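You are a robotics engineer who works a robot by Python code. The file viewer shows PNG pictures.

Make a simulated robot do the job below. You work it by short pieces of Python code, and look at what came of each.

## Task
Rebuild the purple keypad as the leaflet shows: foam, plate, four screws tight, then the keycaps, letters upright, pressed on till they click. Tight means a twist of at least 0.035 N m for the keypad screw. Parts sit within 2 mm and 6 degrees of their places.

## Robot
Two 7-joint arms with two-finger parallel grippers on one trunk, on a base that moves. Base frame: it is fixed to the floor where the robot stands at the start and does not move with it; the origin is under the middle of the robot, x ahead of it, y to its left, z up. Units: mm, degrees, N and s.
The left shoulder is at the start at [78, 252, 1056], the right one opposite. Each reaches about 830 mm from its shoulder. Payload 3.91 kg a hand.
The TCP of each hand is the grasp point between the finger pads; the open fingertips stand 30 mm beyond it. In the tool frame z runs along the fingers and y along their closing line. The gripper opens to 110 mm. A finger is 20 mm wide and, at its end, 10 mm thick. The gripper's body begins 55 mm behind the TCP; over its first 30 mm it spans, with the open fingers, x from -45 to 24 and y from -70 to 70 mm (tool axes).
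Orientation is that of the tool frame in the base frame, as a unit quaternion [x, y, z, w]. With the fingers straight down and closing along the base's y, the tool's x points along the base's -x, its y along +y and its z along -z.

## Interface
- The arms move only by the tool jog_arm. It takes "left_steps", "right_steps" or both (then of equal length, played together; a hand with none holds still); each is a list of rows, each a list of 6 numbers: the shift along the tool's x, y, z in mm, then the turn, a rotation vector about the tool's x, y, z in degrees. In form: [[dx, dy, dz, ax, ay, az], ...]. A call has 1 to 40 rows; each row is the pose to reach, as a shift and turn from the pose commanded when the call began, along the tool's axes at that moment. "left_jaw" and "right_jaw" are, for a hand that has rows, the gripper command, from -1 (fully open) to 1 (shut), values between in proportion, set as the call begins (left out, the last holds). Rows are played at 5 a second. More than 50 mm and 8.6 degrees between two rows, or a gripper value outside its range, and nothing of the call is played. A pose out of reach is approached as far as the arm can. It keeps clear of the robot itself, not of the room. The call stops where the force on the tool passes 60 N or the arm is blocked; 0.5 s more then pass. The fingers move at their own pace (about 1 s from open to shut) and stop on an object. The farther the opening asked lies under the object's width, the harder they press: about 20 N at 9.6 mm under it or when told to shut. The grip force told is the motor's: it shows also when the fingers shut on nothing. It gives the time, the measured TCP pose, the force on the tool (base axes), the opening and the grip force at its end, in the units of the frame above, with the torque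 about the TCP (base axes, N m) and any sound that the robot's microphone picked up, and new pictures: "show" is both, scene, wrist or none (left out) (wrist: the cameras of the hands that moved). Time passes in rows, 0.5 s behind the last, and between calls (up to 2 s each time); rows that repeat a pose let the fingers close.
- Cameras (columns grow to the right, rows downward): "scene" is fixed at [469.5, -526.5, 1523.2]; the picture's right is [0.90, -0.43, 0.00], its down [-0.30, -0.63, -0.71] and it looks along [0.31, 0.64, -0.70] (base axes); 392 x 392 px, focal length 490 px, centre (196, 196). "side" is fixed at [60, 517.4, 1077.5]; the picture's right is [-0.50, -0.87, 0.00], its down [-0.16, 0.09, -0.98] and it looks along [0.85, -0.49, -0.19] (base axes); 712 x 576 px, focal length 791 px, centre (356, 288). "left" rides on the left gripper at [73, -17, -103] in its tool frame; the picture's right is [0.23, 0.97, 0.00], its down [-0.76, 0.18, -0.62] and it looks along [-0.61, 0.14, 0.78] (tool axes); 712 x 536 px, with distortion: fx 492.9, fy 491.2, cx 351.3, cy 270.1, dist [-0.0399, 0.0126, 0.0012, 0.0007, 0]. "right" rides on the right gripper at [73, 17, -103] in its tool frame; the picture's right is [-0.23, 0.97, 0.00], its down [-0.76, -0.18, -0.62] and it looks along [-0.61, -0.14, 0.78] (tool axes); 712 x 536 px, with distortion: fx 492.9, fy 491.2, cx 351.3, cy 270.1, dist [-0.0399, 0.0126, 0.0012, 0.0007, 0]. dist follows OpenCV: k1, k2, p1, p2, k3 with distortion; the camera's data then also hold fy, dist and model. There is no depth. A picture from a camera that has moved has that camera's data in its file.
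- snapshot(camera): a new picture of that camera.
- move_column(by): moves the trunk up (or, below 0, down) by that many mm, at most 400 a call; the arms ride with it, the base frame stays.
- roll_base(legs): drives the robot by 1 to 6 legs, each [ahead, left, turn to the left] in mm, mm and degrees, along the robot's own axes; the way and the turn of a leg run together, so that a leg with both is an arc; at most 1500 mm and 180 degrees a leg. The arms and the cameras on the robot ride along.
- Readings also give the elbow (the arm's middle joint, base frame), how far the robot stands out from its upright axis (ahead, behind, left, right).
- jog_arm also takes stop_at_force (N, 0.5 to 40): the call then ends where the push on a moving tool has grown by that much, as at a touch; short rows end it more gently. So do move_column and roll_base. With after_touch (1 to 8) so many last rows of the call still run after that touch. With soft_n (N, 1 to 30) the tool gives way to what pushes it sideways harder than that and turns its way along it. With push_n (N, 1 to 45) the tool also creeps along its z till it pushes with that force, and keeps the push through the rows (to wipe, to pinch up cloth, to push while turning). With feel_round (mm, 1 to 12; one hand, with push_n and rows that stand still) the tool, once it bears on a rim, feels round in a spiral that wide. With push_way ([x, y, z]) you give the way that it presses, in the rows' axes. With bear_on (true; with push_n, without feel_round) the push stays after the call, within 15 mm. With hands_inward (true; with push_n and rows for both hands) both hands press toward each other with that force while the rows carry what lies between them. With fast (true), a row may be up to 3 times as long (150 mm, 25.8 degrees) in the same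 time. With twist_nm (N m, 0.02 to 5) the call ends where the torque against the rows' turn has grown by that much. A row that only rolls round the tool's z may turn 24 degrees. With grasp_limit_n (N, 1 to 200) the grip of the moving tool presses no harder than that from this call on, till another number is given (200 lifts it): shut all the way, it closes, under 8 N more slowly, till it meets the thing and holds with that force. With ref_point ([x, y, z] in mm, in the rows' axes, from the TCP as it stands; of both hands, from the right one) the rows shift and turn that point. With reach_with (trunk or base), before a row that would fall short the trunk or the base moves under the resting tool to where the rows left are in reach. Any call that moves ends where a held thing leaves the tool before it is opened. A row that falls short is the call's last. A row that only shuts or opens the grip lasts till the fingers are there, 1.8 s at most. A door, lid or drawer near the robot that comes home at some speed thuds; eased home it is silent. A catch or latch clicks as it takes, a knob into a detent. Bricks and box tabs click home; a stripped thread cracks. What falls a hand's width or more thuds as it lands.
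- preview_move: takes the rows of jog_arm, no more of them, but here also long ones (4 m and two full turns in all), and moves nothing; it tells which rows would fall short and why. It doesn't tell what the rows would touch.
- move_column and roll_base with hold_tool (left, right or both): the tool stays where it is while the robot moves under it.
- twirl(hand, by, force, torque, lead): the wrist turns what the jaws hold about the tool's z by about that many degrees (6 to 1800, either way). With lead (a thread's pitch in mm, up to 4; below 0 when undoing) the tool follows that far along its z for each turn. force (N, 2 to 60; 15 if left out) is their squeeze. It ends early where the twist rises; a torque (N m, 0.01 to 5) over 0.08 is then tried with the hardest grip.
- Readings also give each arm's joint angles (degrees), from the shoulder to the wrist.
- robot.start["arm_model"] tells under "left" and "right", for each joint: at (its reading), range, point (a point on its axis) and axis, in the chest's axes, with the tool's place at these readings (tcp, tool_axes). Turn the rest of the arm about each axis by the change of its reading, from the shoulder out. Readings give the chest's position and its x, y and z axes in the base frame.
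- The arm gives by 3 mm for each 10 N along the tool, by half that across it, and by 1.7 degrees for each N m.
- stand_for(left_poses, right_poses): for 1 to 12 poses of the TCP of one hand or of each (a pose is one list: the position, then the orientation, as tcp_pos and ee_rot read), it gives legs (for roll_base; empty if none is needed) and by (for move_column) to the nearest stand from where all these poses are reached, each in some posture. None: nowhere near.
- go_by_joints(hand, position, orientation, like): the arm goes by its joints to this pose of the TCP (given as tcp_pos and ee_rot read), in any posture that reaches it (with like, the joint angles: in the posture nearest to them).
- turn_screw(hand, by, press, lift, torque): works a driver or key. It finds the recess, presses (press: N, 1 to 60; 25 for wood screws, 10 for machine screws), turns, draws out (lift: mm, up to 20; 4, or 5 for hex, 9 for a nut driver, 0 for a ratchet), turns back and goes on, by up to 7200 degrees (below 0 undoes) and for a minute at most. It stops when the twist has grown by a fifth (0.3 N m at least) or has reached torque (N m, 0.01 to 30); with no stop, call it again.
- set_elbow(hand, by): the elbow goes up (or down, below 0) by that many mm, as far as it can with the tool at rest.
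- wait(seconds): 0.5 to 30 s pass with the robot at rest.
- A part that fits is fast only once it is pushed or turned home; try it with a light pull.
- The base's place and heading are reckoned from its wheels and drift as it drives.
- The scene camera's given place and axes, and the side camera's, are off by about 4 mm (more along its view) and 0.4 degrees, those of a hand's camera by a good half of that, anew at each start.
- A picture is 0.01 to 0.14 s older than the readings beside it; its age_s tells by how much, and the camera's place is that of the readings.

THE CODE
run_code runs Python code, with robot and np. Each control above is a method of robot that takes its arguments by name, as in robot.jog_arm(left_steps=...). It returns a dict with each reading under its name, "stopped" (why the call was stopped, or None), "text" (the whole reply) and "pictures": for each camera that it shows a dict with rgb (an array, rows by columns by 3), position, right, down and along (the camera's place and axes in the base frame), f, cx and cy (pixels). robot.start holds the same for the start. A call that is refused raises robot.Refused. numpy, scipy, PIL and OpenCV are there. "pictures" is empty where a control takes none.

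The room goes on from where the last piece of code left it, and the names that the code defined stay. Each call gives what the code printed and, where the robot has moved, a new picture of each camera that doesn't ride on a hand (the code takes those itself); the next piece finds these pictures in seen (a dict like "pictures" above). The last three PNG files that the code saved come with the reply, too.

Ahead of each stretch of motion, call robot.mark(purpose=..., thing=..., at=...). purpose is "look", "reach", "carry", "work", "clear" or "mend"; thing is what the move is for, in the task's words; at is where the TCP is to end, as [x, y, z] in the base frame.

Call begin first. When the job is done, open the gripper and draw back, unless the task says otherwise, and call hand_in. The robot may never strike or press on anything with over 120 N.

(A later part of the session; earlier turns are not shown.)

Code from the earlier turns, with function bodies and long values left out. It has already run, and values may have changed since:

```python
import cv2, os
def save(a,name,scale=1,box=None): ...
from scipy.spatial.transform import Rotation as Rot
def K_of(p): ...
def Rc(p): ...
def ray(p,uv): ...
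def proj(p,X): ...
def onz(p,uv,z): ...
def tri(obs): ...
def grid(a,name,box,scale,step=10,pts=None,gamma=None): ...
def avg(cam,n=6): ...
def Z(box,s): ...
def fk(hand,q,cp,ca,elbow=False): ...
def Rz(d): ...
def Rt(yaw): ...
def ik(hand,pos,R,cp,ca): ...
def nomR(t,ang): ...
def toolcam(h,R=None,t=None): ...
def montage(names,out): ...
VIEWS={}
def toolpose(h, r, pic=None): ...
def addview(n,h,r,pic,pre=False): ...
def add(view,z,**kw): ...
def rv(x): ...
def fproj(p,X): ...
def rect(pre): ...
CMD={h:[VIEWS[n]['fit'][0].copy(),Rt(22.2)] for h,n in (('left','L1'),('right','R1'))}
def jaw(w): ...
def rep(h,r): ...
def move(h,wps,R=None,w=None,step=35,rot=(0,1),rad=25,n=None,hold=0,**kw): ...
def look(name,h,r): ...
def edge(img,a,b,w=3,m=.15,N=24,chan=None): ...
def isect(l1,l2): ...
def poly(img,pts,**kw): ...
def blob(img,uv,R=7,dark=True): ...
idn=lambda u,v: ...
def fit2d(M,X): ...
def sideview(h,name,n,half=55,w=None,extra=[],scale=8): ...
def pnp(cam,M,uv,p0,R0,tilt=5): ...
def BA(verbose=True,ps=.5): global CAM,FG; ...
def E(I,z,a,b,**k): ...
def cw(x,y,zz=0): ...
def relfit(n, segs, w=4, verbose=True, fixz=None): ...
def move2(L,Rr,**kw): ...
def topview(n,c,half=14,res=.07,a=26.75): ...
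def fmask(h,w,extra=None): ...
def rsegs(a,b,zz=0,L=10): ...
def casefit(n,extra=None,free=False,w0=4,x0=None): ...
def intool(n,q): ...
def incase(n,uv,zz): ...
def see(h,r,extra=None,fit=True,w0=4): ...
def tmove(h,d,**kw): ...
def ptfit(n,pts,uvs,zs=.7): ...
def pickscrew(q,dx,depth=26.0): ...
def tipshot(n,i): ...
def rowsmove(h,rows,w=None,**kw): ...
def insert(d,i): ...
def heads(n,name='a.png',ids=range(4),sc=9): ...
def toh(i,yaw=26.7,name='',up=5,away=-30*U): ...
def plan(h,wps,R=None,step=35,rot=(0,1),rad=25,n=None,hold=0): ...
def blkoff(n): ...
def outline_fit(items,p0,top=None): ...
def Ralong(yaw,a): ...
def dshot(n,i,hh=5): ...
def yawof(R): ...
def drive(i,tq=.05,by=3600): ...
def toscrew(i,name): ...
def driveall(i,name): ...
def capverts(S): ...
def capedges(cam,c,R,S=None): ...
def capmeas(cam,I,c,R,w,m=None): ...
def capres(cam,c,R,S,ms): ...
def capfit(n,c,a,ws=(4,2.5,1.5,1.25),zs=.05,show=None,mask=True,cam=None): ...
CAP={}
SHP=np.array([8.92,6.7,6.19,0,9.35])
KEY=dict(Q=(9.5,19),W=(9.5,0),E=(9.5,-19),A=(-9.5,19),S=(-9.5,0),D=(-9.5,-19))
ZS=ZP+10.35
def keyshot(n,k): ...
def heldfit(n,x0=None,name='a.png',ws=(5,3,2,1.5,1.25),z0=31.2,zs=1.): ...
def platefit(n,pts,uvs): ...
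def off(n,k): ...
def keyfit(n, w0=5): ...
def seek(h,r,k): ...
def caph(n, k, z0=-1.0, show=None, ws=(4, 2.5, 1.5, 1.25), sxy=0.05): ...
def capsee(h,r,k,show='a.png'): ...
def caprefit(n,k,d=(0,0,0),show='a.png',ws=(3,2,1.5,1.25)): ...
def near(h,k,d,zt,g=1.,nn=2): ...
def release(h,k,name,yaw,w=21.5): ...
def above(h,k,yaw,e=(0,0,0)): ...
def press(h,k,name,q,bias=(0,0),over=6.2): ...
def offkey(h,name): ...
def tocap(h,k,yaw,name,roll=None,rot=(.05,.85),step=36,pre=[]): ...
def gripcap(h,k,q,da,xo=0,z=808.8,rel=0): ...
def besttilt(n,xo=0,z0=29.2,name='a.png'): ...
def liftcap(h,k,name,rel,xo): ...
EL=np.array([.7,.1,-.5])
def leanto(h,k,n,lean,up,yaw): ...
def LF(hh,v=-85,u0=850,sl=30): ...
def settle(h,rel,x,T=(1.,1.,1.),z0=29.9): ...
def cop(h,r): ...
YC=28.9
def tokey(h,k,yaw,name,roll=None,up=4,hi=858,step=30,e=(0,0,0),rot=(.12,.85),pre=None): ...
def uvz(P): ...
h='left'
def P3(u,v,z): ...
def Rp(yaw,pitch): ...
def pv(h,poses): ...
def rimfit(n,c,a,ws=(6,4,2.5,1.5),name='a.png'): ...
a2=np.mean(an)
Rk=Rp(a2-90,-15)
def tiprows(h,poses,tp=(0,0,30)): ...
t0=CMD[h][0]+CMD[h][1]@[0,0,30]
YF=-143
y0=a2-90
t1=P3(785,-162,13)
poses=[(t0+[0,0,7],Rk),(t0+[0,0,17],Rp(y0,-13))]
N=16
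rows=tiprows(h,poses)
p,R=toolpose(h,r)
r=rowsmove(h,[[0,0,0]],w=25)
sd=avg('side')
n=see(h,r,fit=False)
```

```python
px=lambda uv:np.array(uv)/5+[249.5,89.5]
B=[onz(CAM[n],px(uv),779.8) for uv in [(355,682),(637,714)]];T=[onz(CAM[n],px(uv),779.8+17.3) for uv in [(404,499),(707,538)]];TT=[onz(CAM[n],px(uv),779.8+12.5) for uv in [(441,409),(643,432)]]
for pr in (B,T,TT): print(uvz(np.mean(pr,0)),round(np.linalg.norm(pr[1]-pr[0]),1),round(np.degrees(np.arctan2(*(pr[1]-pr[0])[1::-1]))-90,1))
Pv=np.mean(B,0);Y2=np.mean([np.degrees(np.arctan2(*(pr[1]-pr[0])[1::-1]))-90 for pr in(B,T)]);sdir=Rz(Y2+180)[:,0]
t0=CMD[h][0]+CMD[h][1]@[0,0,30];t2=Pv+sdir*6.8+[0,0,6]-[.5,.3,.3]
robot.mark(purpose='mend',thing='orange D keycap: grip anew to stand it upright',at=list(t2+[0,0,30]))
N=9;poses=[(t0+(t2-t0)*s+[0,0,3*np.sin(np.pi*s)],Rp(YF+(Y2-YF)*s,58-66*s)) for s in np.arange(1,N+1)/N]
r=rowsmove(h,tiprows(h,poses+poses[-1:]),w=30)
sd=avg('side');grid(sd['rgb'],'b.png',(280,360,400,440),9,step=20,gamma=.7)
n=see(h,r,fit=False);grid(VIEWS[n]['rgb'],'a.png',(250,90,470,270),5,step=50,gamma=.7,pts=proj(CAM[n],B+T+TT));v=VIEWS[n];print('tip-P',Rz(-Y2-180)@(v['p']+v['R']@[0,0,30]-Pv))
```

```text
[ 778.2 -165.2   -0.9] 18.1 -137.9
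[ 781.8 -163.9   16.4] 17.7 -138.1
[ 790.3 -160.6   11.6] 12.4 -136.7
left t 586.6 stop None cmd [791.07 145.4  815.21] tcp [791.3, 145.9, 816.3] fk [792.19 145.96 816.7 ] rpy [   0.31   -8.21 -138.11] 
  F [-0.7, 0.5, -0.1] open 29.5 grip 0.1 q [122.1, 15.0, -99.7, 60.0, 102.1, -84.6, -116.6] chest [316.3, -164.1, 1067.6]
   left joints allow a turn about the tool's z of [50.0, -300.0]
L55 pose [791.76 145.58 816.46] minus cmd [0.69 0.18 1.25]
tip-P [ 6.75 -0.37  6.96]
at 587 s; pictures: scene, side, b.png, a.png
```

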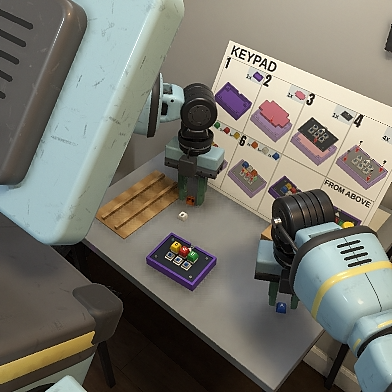

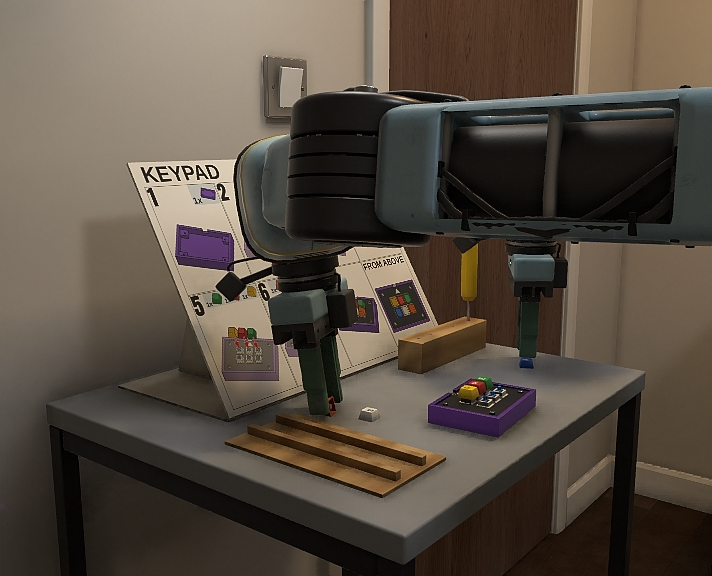

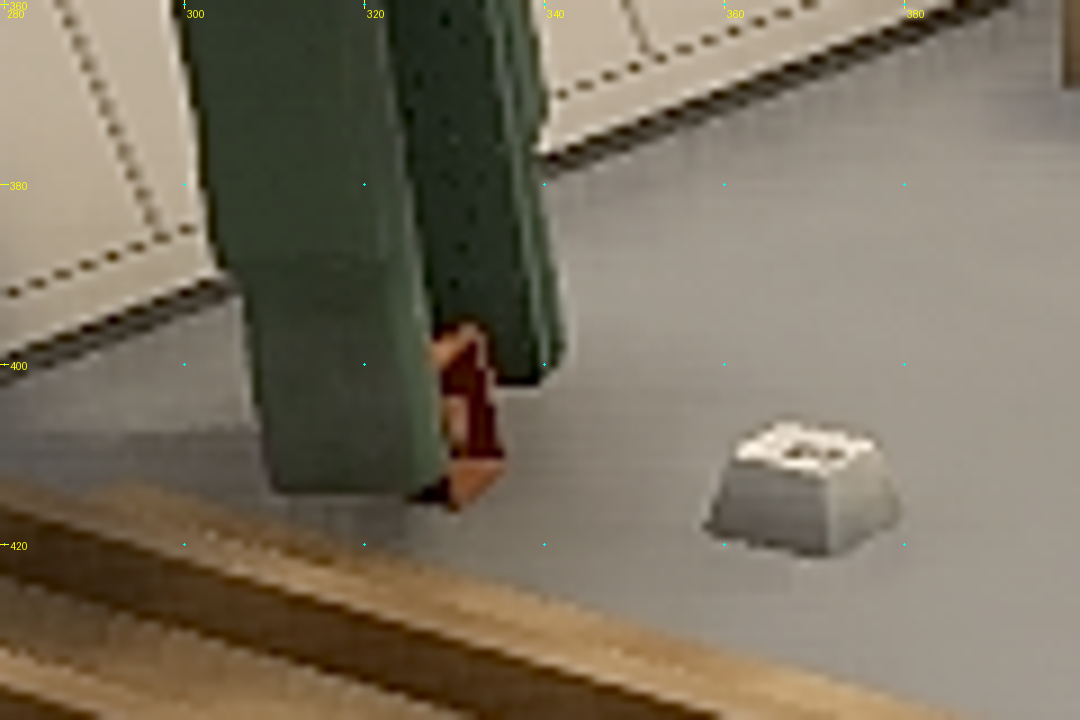

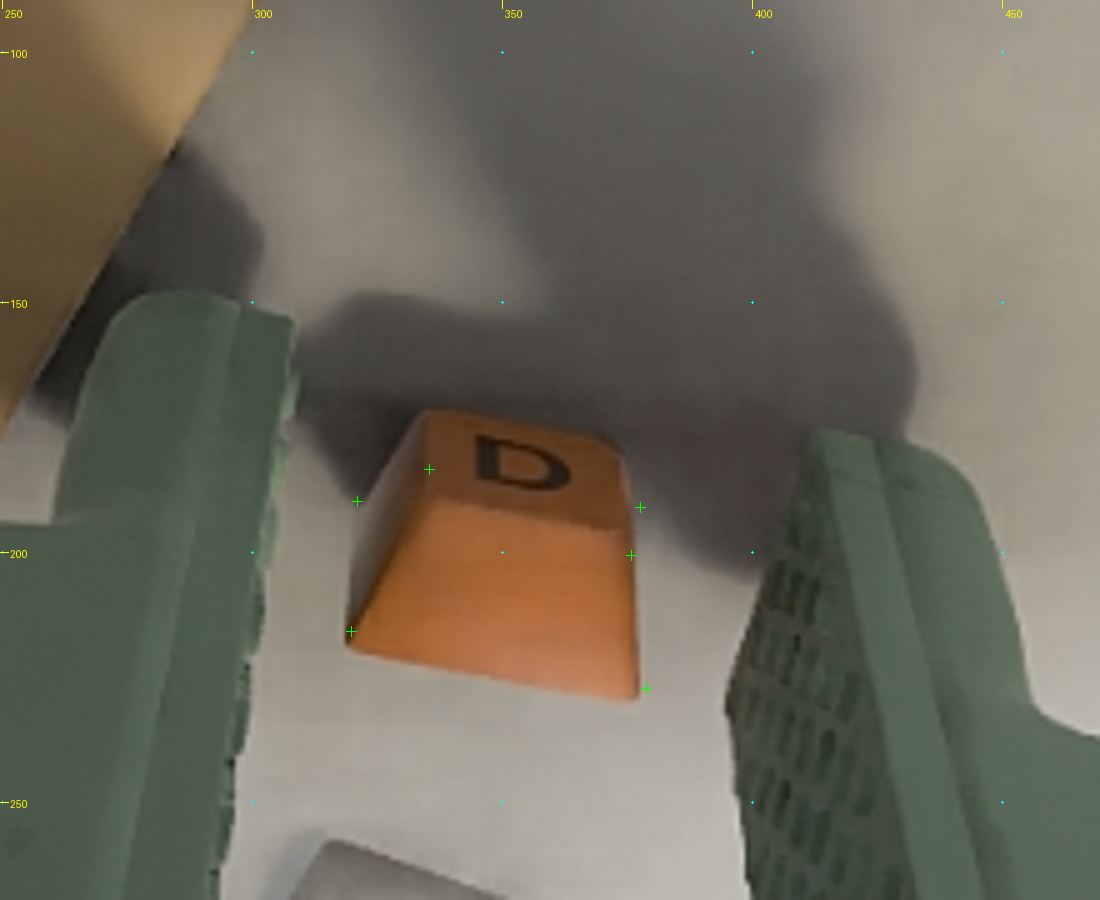

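```python
r=rowsmove(h,[[0,-.6,.5]],w=0,grasp_limit_n=6)
if r['left_opening']>18.6: r=rowsmove(h,[[0,0,0]],w=0)
assert 16.5<r['left_opening']<18.6
n=see(h,r,fit=False);grid(VIEWS[n]['rgb'],'c.png',(250,90,470,270),5,step=50,gamma=.7)
robot.mark(purpose='mend',thing='orange D keycap: stand it upright on the table',at=list(P3(795,-170,10)-Rp(-143,56)@[0,0,30]))
c0=CMD[h][0]+CMD[h][1]@[-10,0,30];c1=P3(789,-170,2.0)-[.5,.3,.5];N=9
poses=[(c0+(c1-c0)*s+[0,0,6*np.sin(np.pi*s**.7)],Rp(Y2+(YF-Y2)*s,-8+64*s)) for s in np.arange(1,N+1)/N]
r=rowsmove(h,tiprows(h,poses+poses[-1:],tp=(-10,0,30)))
p,R=toolpose(h,r);print('corner height',(p+R@[-10,0,30])[2]-779.9)
sd=avg('side');grid(sd['rgb'],'b.png',(280,360,400,440),9,step=20,gamma=.7)
n=see(h,r,fit=False);grid(VIEWS[n]['rgb'],'a.png',(250,90,470,270),5,step=50,gamma=.7)
```

```text
left t 588.0 stop None cmd [790.62 145.8  814.71] tcp [791.8, 144.8, 818.1] fk [791.87 147.71 816.39] rpy [   0.28   -8.18 -138.06] 
  F [-0.3, -0.4, 0.0] open 17.3 grip 4.9 q [122.1, 15.2, -99.7, 60.1, 102.0, -84.6, -116.6] chest [316.4, -164.1, 1067.5]
   left joints allow a turn about the tool's z of [50.0, -300.0]
L56 pose [792.24 146.2  817.  ] minus cmd [1.62 0.41 2.29]
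left t 590.2 stop None cmd [779.33 126.04 806.47] tcp [781.2, 126.7, 807.1] fk [781.18 127.17 806.78] rpy [  -0.08   55.98 -142.97] 
  F [0.3, 0.5, 1.6] open 17.3 grip 5.0 q [129.4, 14.4, -123.6, 103.3, 34.2, -81.0, -56.7] chest [316.6, -164.1, 1067.0]
   left joints allow a turn about the tool's z of [130.0, -320.0]
corner height 1.96883935904998
L57 pose [781.43 126.74 806.71] minus cmd [2.1  0.7  0.25]
at 590 s; pictures: scene, side, c.png, b.png, a.png
```

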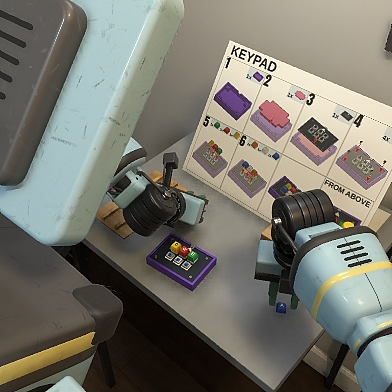

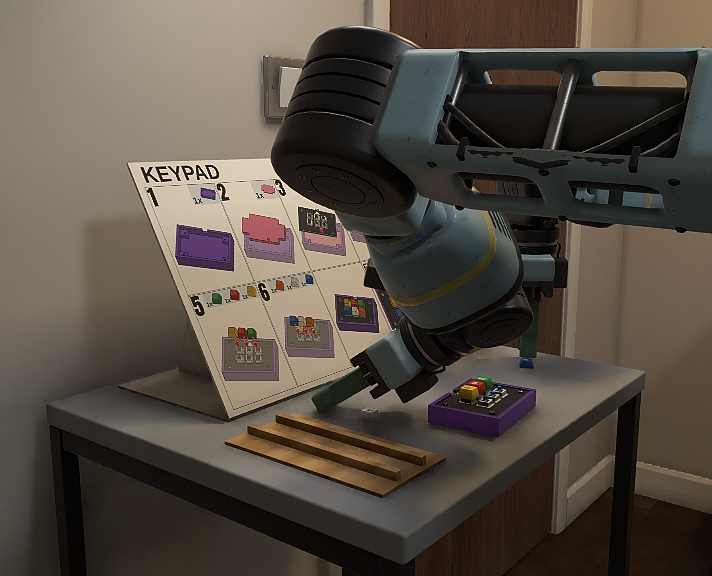

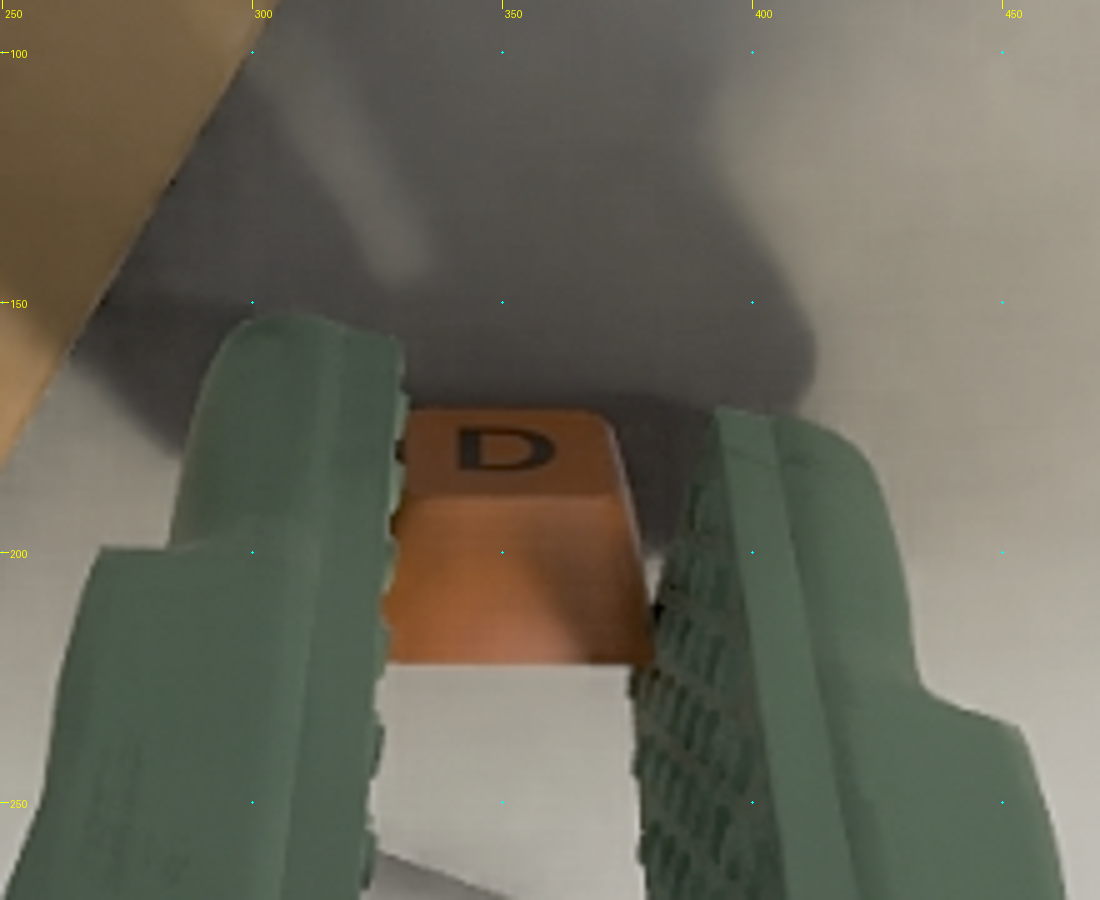

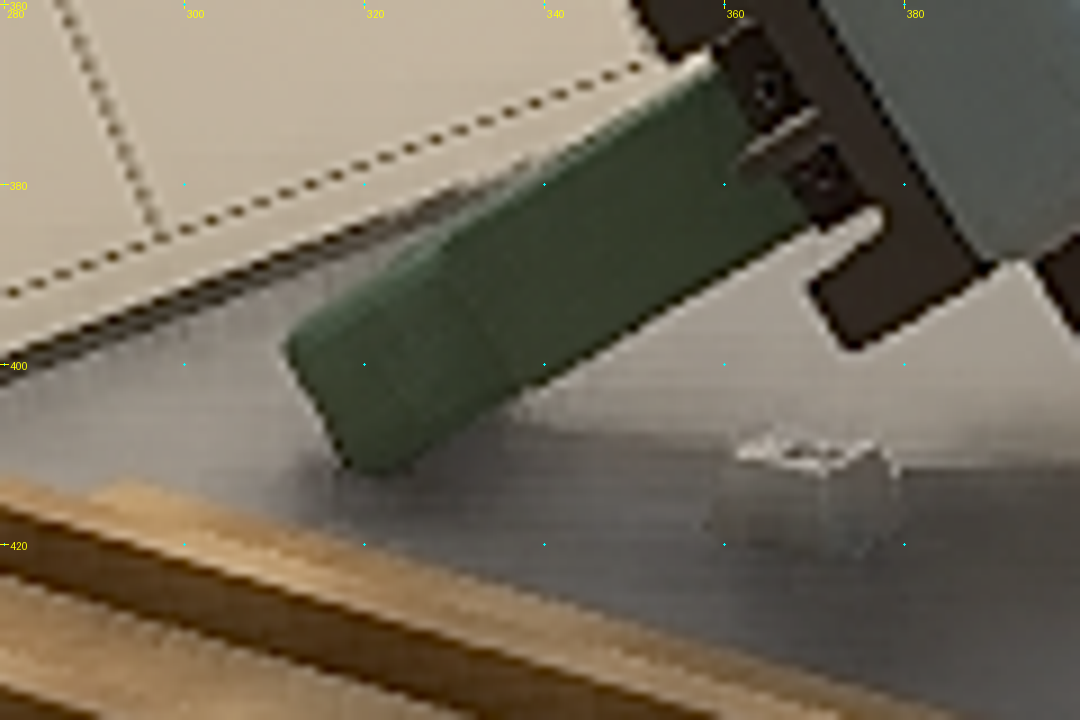

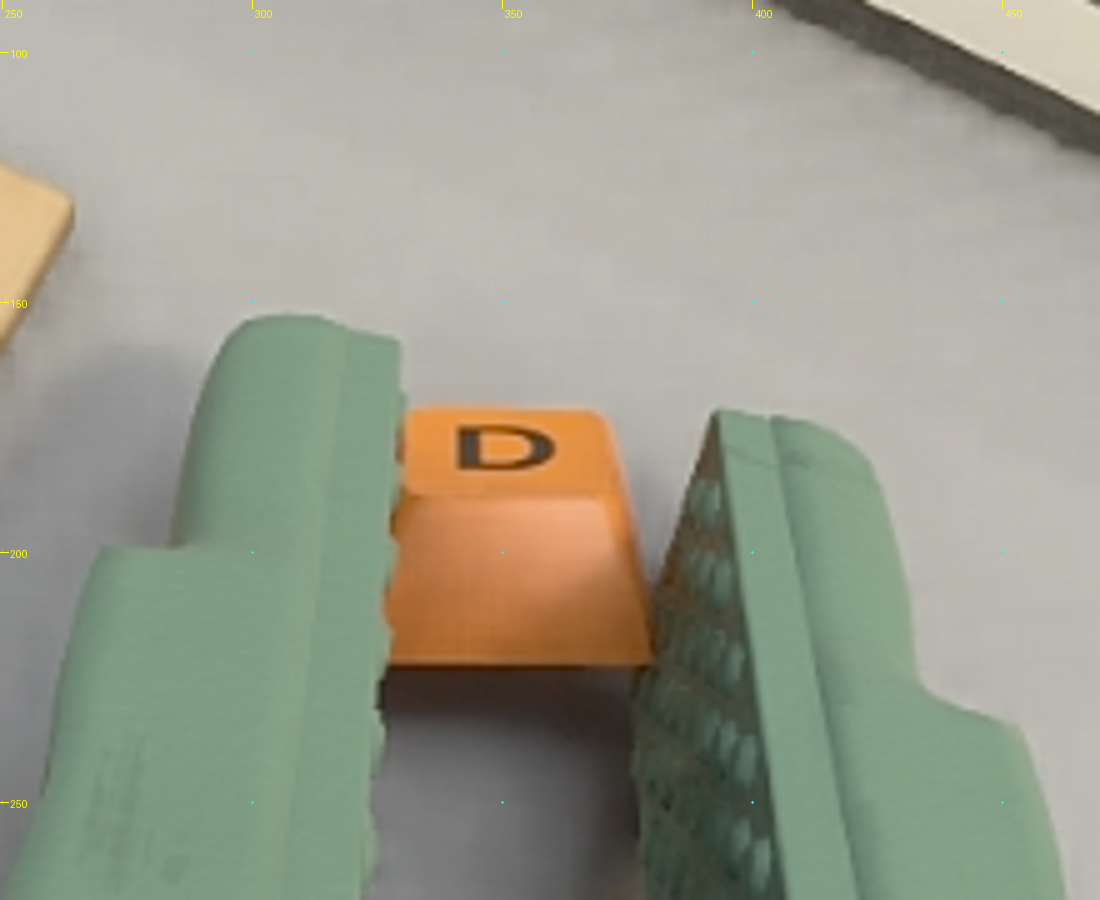

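```python
r=rowsmove(h,[[0,0,0]],w=27)
sd=avg('side');grid(sd['rgb'],'b.png',(280,360,400,440),9,step=20,gamma=.7)
n=see(h,r,fit=False);grid(VIEWS[n]['rgb'],'a.png',(250,110,470,290),5,step=50,gamma=.7)
```

```text
left t 590.9 stop None cmd [779.33 126.04 806.47] tcp [781.0, 126.7, 806.9] fk [781.14 127.17 806.78] rpy [  -0.07   55.98 -142.97] 
  F [-0.5, 0.1, 0.5] open 27.0 grip 0.0 q [129.4, 14.4, -123.6, 103.3, 34.2, -81.0, -56.7] chest [316.5, -164.1, 1067.0]
   left_mean force [0.23, 0.13, 0.32]
   right_mean force [0.31, 0.14, 0.1]
   left joints allow a turn about the tool's z of [130.0, -320.0]
L58 pose [781.32 126.71 806.58] minus cmd [1.99 0.67 0.11]
at 591 s; pictures: scene, side, b.png, a.png
```

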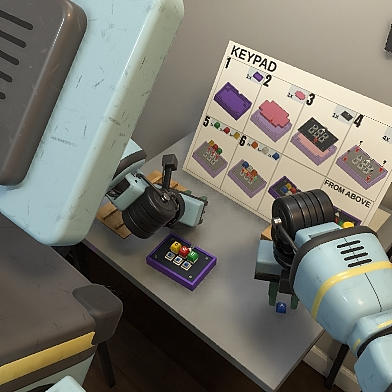

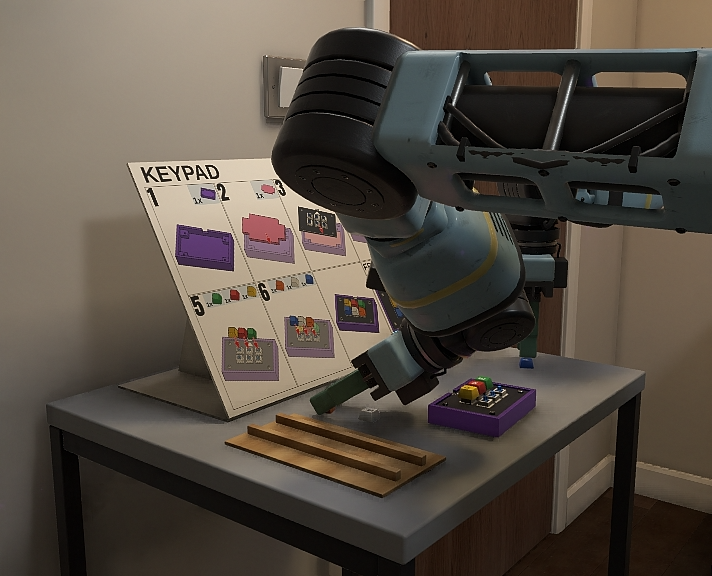

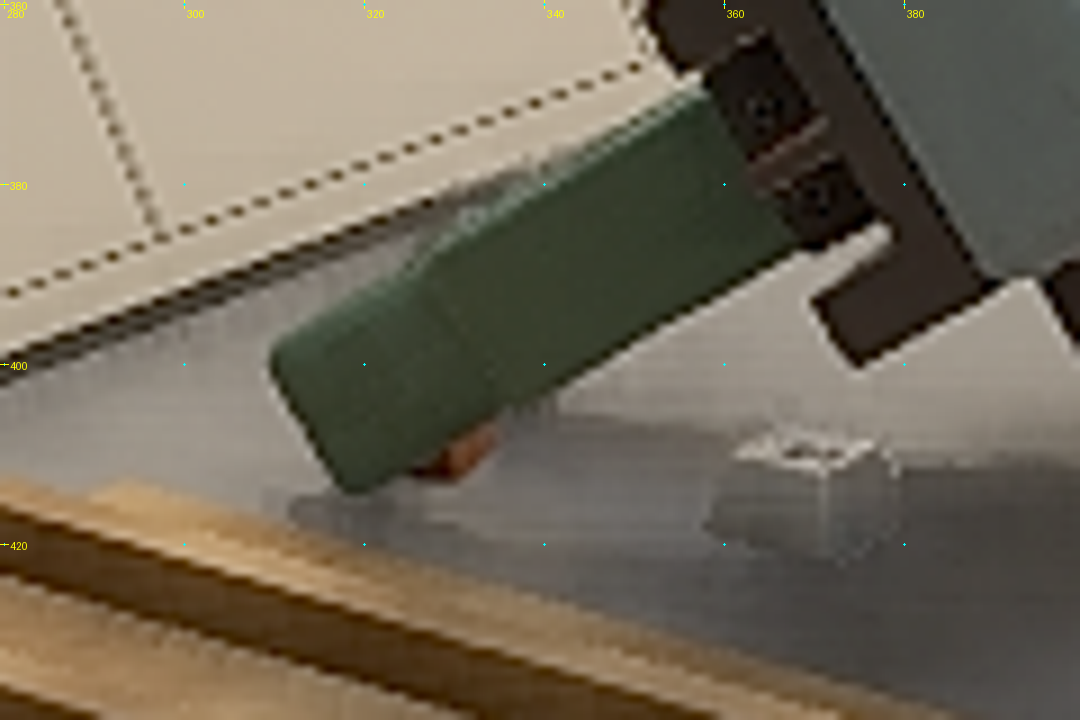

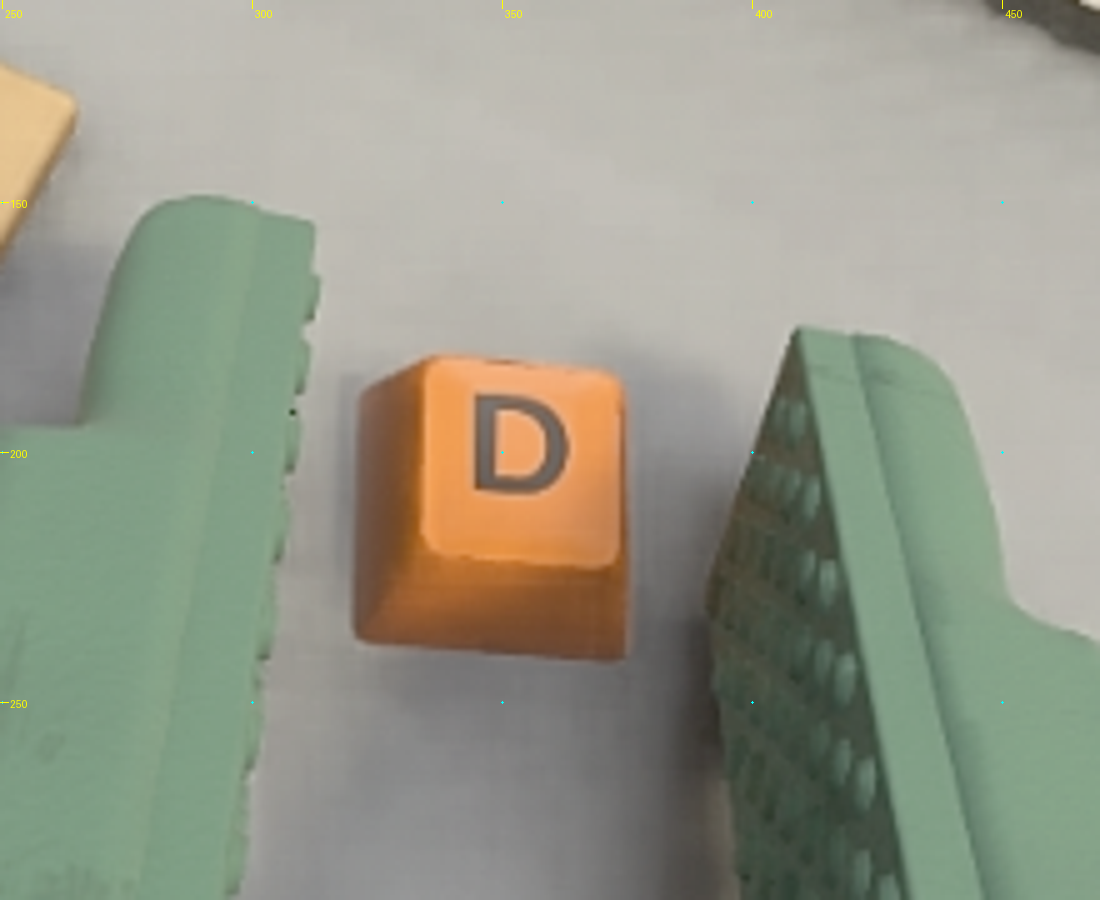

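```python
c0=onz(CAM[n],np.array([525,460])/5+[249.5,109.5],779.8+9.35)-[0,0,9.35]
cD,aD,_=capfit(n,c0,46,ws=(3,2,1.5,1.25),show='c.png');CAP['D']=[cD,aD];print(uvz(cD))
robot.mark(purpose='reach',thing='orange D keycap',at=list(cD+[0,0,30]))
t0=CMD[h][0]+CMD[h][1]@[0,0,30];t2=cD+[0,0,4]-Rz(aD)[:,0]*2.3-[.7,.3,.8];N=8
poses=[(t0+(t2-t0)*s+[0,0,3*np.sin(np.pi*s)],Rp(YF+(aD-180-YF)*min(1,2*s),56-56*s)) for s in np.arange(1,N+1)/N]
r=rowsmove(h,tiprows(h,poses+poses[-1:]))
def capnow(h,r,k,zt=779.9,show='a.png'):
    n=see(h,r,fit=False);v=VIEWS[n];o=[];m=cv2.erode(fmask(h,v['r'][h+'_opening']),np.ones((7,7),np.uint8))
    for d in [(0,0),(1.3,0),(-1.3,0),(0,1.3),(0,-1.3)]:
        c0=CAP[k][0]+[*d,0];c0[2]=zt;c,a,_=capfit(n,c0,CAP[k][1],ws=(3,2,1.5,1.25));ms=capmeas(CAM[n],v['rgb'],c,Rz(a),3,m);o.append((np.mean(np.abs(capres(CAM[n],c,Rz(a),SHP,ms))),c,a))
    _,c,a=min(o,key=lambda t:t[0]);c,a,_=capfit(n,c,a,ws=(1.25,),show=show);CAP[k]=[c,a]
    q=v['R'].T@(c-v['p']);da=(a-yawof(v['R'])+45)%90-45;print('cap in tool',q,'dyaw',da);return n,q,da
n,q,da=capnow(h,r,'D')
for lean in (8,11,15):
    R=Rt(-151.1)@rv([lean,0,0]);print(lean,pv(h,[(cw(*KEY['D'],ZS+1)-R@[0,0,28],R)]))
```

```text
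L58 cap [799.14 139.65 779.8 ] 44.0 n 12 rms 0.28
[ 793.3 -169.9   -0.9]
left t 592.9 stop None cmd [796.79 137.75 813.  ] tcp [797.4, 136.9, 813.8] fk [797.11 138.23 812.89] rpy [   0.36   -0.26 -135.83] 
  F [0.3, 0.3, 0.7] open 27.0 grip 0.1 q [123.6, 15.9, -102.0, 67.3, 95.8, -79.3, -107.3] chest [316.7, -164.0, 1067.2]
   left joints allow a turn about the tool's z of [60.0, -280.0]
L59 pose [797.54 137.79 813.08] minus cmd [0.75 0.04 0.08]
L59 cap [798.56 139.21 779.89] 44.0 n 12 rms 0.19
L59 cap [798.56 139.23 779.89] 43.8 n 12 rms 0.19
L59 cap [798.56 139.21 779.89] 44.0 n 12 rms 0.19
L59 cap [798.57 139.22 779.89] 43.9 n 12 rms 0.2
L59 cap [798.56 139.21 779.89] 44.0 n 12 rms 0.19
L59 cap [798.55 139.21 779.89] 44.0 n 12 rms 0.2
cap in tool [ 1.86 -0.52 33.18] dyaw -0.20009362781226514
8 every row is in reach
11 every row is in reach
15 every row is in reach
at 593 s; pictures: scene, side, c.png, a.png
```

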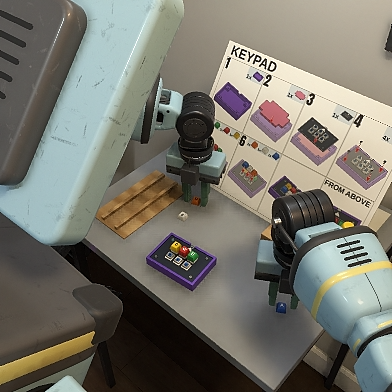

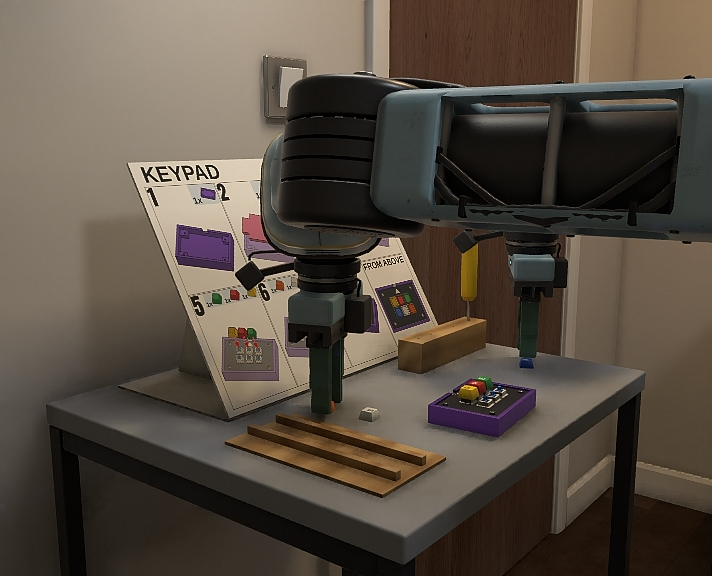

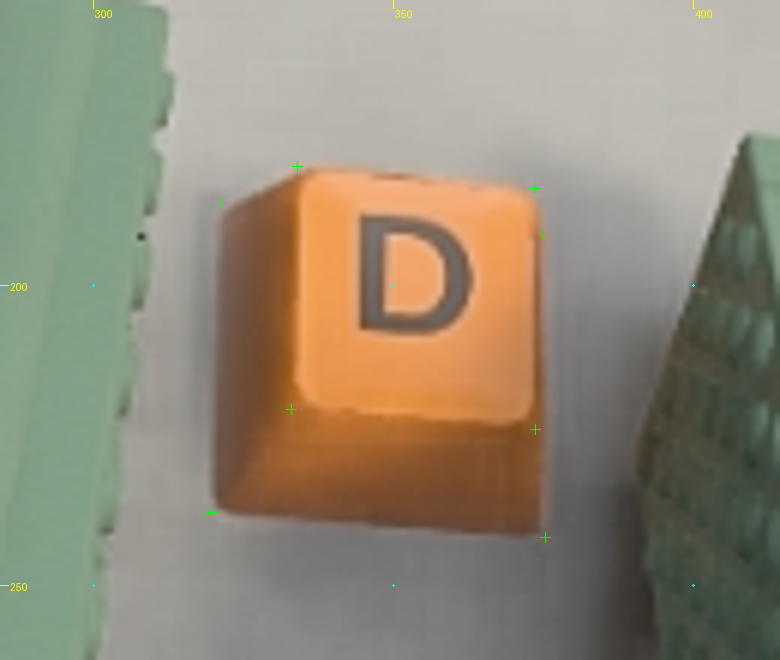

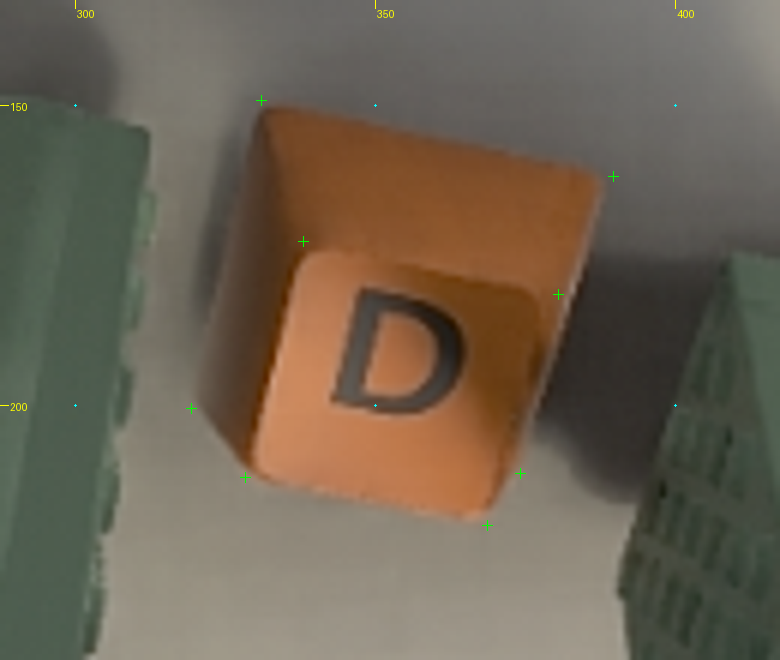

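```python
def seat(h,q,da,side,xo,roll,z=803.,w=21.5,pitch=0):
    D=CMD[h][0][2]-z;xy=[q[0]-xo,q[1]-side*1.4];a=[roll,pitch,-da];Z_=[D-9.5,D-8,D-5,D-2,D,D,D]
    if D>14:Z_=[(D-9.5)*.5]+Z_
    r=rowsmove(h,[[*xy,s,*a] for s in Z_],w=w,grasp_limit_n=10);return r,cop(h,r)
def shut(h,rel,xo):
    r=rowsmove(h,[[0,0,0]],w=0,grasp_limit_n=10);cop(h,r)
    n=see(h,r,fit=False);VIEWS[n]['rel']=rel;c,x=besttilt(n,xo,z0=28.5);sideview(h,'b.png',n,half=35,scale=10);return r,n,c,x
r,cp=seat(h,q,0,+1,1.5,.35,pitch=.1)
n,q,da=capnow(h,r,'D',show='c.png')
if cp[1]<0: r=rowsmove(h,[[0,0,0,.25,0,0]]*3);cop(h,r)
r,n,c,x=shut(h,0,1.5)
```

```text
left t 594.3 stop None cmd [795.71 139.38 803.  ] tcp [796.2, 140.2, 808.7] fk [797.83 139.99 810.31] rpy [  -0.06    0.02 -135.77] 
  F [-1.3, -1.5, 10.8] open 21.4 grip 0.1 q [124.5, 15.6, -103.9, 66.9, 97.0, -78.4, -107.6] chest [316.8, -164.8, 1065.9]
   left_mean force [-1.0, -1.39, 9.95]
   right_mean force [-0.15, 0.12, -0.07]
   left joints allow a turn about the tool's z of [60.0, -280.0]
  centre of pressure (tool) [-9.13 -0.68]
L60 pose [796.98 140.16 809.65] minus cmd [1.27 0.78 6.65]
L60 cap [799.06 140.03 779.9 ] 44.2 n 10 rms 0.4
L60 cap [799.06 140.03 779.9 ] 44.3 n 10 rms 0.4
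L60 cap [798.93 139.9  779.9 ] 44.7 n 10 rms 0.31
L60 cap [799.06 140.04 779.9 ] 44.2 n 10 rms 0.4
L60 cap [798.88 139.84 779.9 ] 44.3 n 10 rms 0.31
L60 cap [799.06 140.04 779.89] 44.2 n 10 rms 0.4
cap in tool [ 1.39  1.57 29.76] dyaw 0.012047516804784664
left t 595.0 stop None cmd [795.71 139.38 803.  ] tcp [796.3, 140.2, 808.7] fk [798.21 140.   810.85] rpy [  -0.06    0.06 -135.78] 
  F [-2.2, 0.6, 11.1] open 21.4 grip 0.1 q [124.5, 15.5, -103.8, 66.8, 96.9, -78.5, -107.6] chest [316.7, -164.5, 1065.9]
   left_mean force [-2.36, 0.83, 10.71]
   right_mean force [0.15, 0.36, -0.05]
   left joints allow a turn about the tool's z of [60.0, -280.0]
  centre of pressure (tool) [-6.06  9.06]
left t 595.8 stop None cmd [795.71 139.38 803.  ] tcp [797.0, 137.6, 809.4] fk [798.96 138.54 810.21] rpy [  -0.13   -0.05 -135.9 ] 
  F [-1.4, -1.5, 10.4] open 16.8 grip 9.7 q [124.4, 15.2, -103.8, 66.4, 97.0, -78.6, -107.9] chest [316.8, -164.8, 1065.9]
   left_mean force [-1.59, -0.26, 10.72]
   right_mean force [-0.2, -0.06, -0.01]
   left joints allow a turn about the tool's z of [60.0, -280.0]
  centre of pressure (tool) [ 5.24 15.74]
L61 pose [798.21 138.25 810.04] minus cmd [ 2.5  -1.14  7.04]
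L61 held [ 1.29 -0.05 28.49] tilt [-13.09   2.34   0.32] n 7 rms 0.05
L61 held [ 1.21  0.17 28.48] tilt [3.8  3.11 9.25] n 5 rms 0.12
L61 held [ 1.21  0.17 28.48] tilt [3.95 3.09 9.04] n 5 rms 0.12
L61 held [ 1.29 -0.05 28.49] tilt [-13.09   2.34   0.32] n 7 rms 0.05
at 596 s; pictures: scene, side, c.png, a.png, b.png
```

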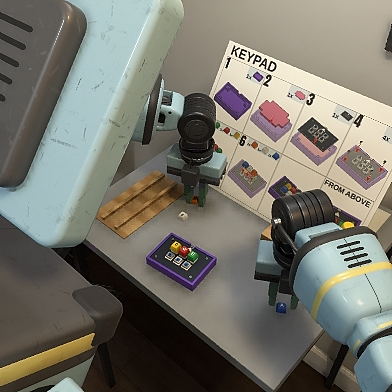

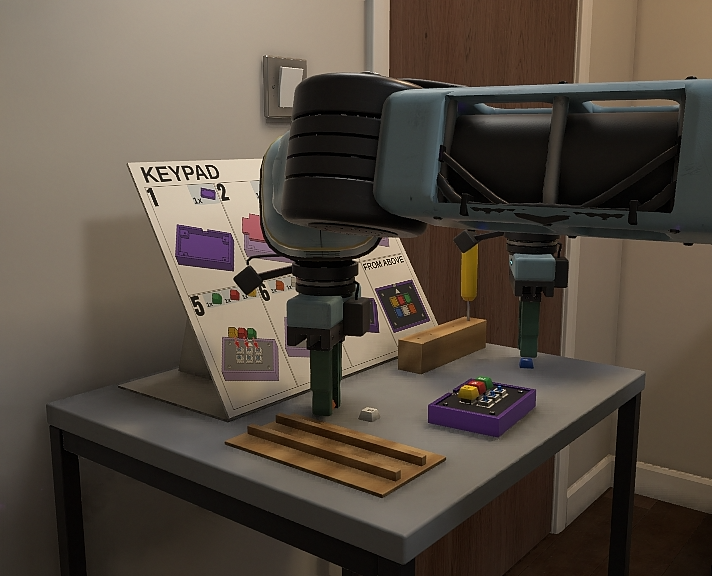

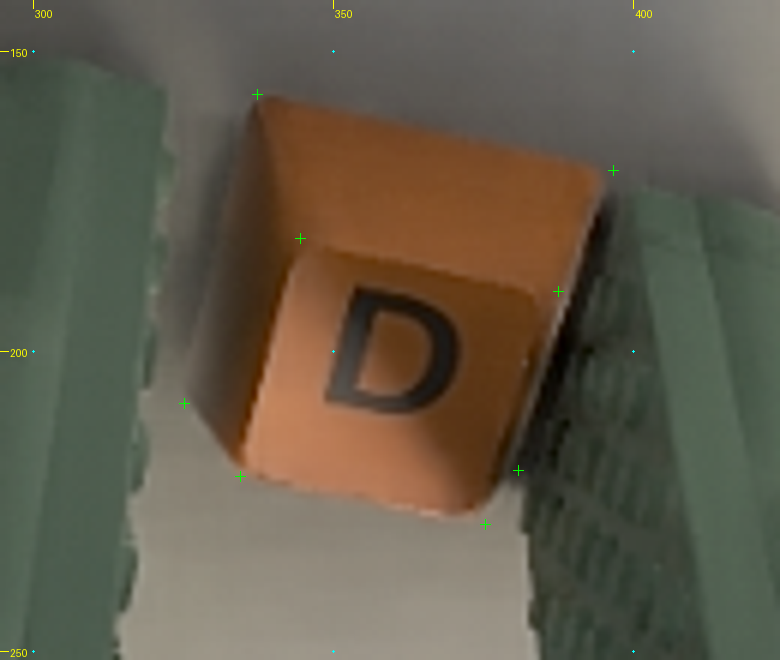

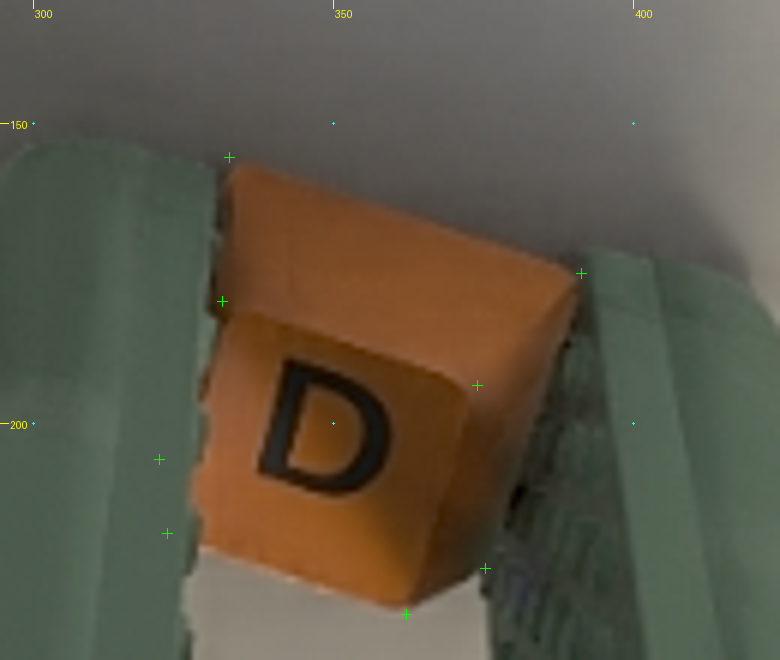

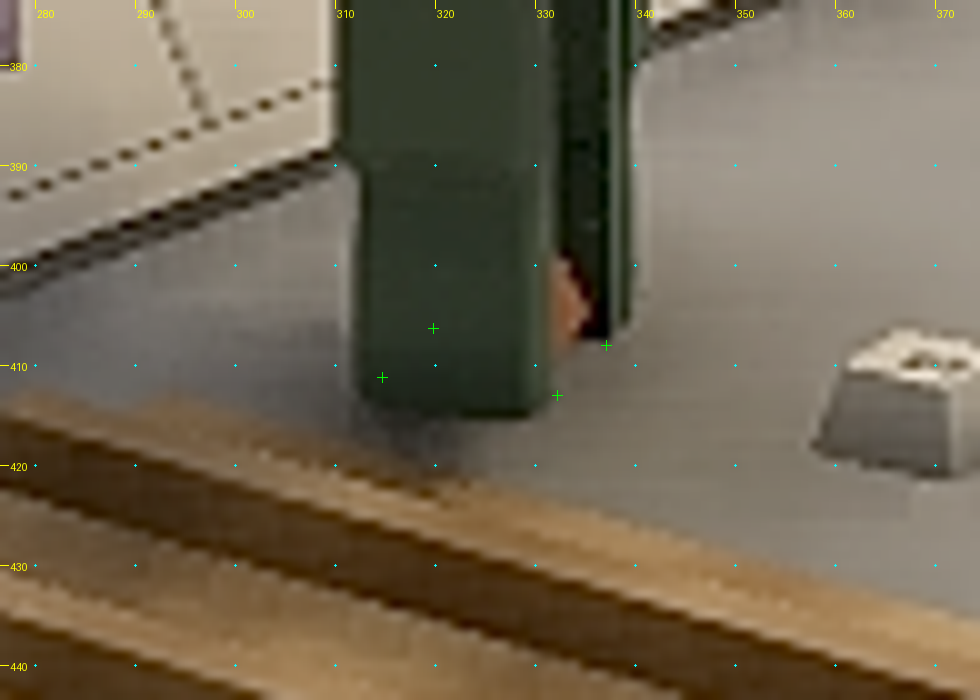

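```python
c,x=heldfit(n,x0=x,ws=(1.5,1.25),z0=28.0,zs=.05);CIN=c*[1,0,1];CT=np.array([-13.,0.5,0.])
def unload(h,k,name,r):
    robot.mark(purpose='carry',thing=name,at=list(cw(*KEY[k],ZS+28)))
    p=toolpose(h,r)[0];d=CMD[h][1].T@(p-CMD[h][0]);return rowsmove(h,[d*[.6,.6,1],d*[.6,.6,1]-[0,0,6]],grasp_limit_n=5)
r=unload(h,'D','orange D keycap',r)
n=see(h,r,fit=False);VIEWS[n]['rel']=0;c,x=heldfit(n,x0=x,ws=(3,2,1.5,1.25),z0=28.0,zs=.05)
assert r['left_opening']>16.3 and abs(c[0]-CIN[0])<.6
r=tokey(h,'D',YC-180,'orange D keycap',up=5,e=EL,step=28,hi=854)
n,d=seek(h,r,'D');VIEWS[n]['rel']=0
c,x=heldfit(n,x0=x,ws=(3,2,1.5,1.25),z0=28.0,zs=.05,name='c.png');keyshot(n,'D')
```

```text
L61 held [ 1.53 -0.09 28.  ] tilt [-13.37   2.23   0.11] n 7 rms 0.07
left t 596.6 stop None cmd [797.13 138.52 815.81] tcp [798.0, 138.7, 816.4] fk [797.82 140.53 816.09] rpy [  -0.58    0.15 -136.02] 
  F [-1.1, -0.1, 0.3] open 17.3 grip 6.8 q [125.0, 15.2, -103.5, 66.5, 96.9, -79.6, -107.8] chest [315.8, -163.9, 1065.1]
   left joints allow a turn about the tool's z of [60.0, -280.0]
L62 pose [797.92 139.55 816.24] minus cmd [0.8  1.03 0.43]
L62 held [ 1.57 -0.07 28.  ] tilt [-13.43   2.43   0.1 ] n 7 rms 0.06
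left t 599.3 stop None cmd [704.33 -27.62 840.44] tcp [703.2, -28.1, 840.4] fk [703.68 -27.45 841.02] rpy [ -12.8    -0.45 -150.83] 
  F [0.0, -0.3, -0.4] open 17.3 grip 6.2 q [130.3, 1.5, -104.5, 86.0, 99.2, -89.2, -90.7] chest [316.1, -164.3, 1067.5]
   left_mean force [0.21, -0.36, -0.31]
   right_mean force [0.04, 0.05, -0.23]
   left joints allow a turn about the tool's z of [80.0, -270.0]
L63 pose [703.46 -27.63 840.7 ] minus cmd [-0.86 -0.01  0.26]
L63 keyfit [0.47 0.26 0.44 0.31] n 37 rms 0.24
stem-cap (base) [ 0.7   0.26 -4.3 ] true-cmd [-1.34 -0.27 -0.18] yaw err 0.06
L63 held [ 1.42 -0.05 28.  ] tilt [-13.65   1.9    0.22] n 7 rms 0.06
at 599 s; pictures: scene, side, c.png, a.png, b.png
```

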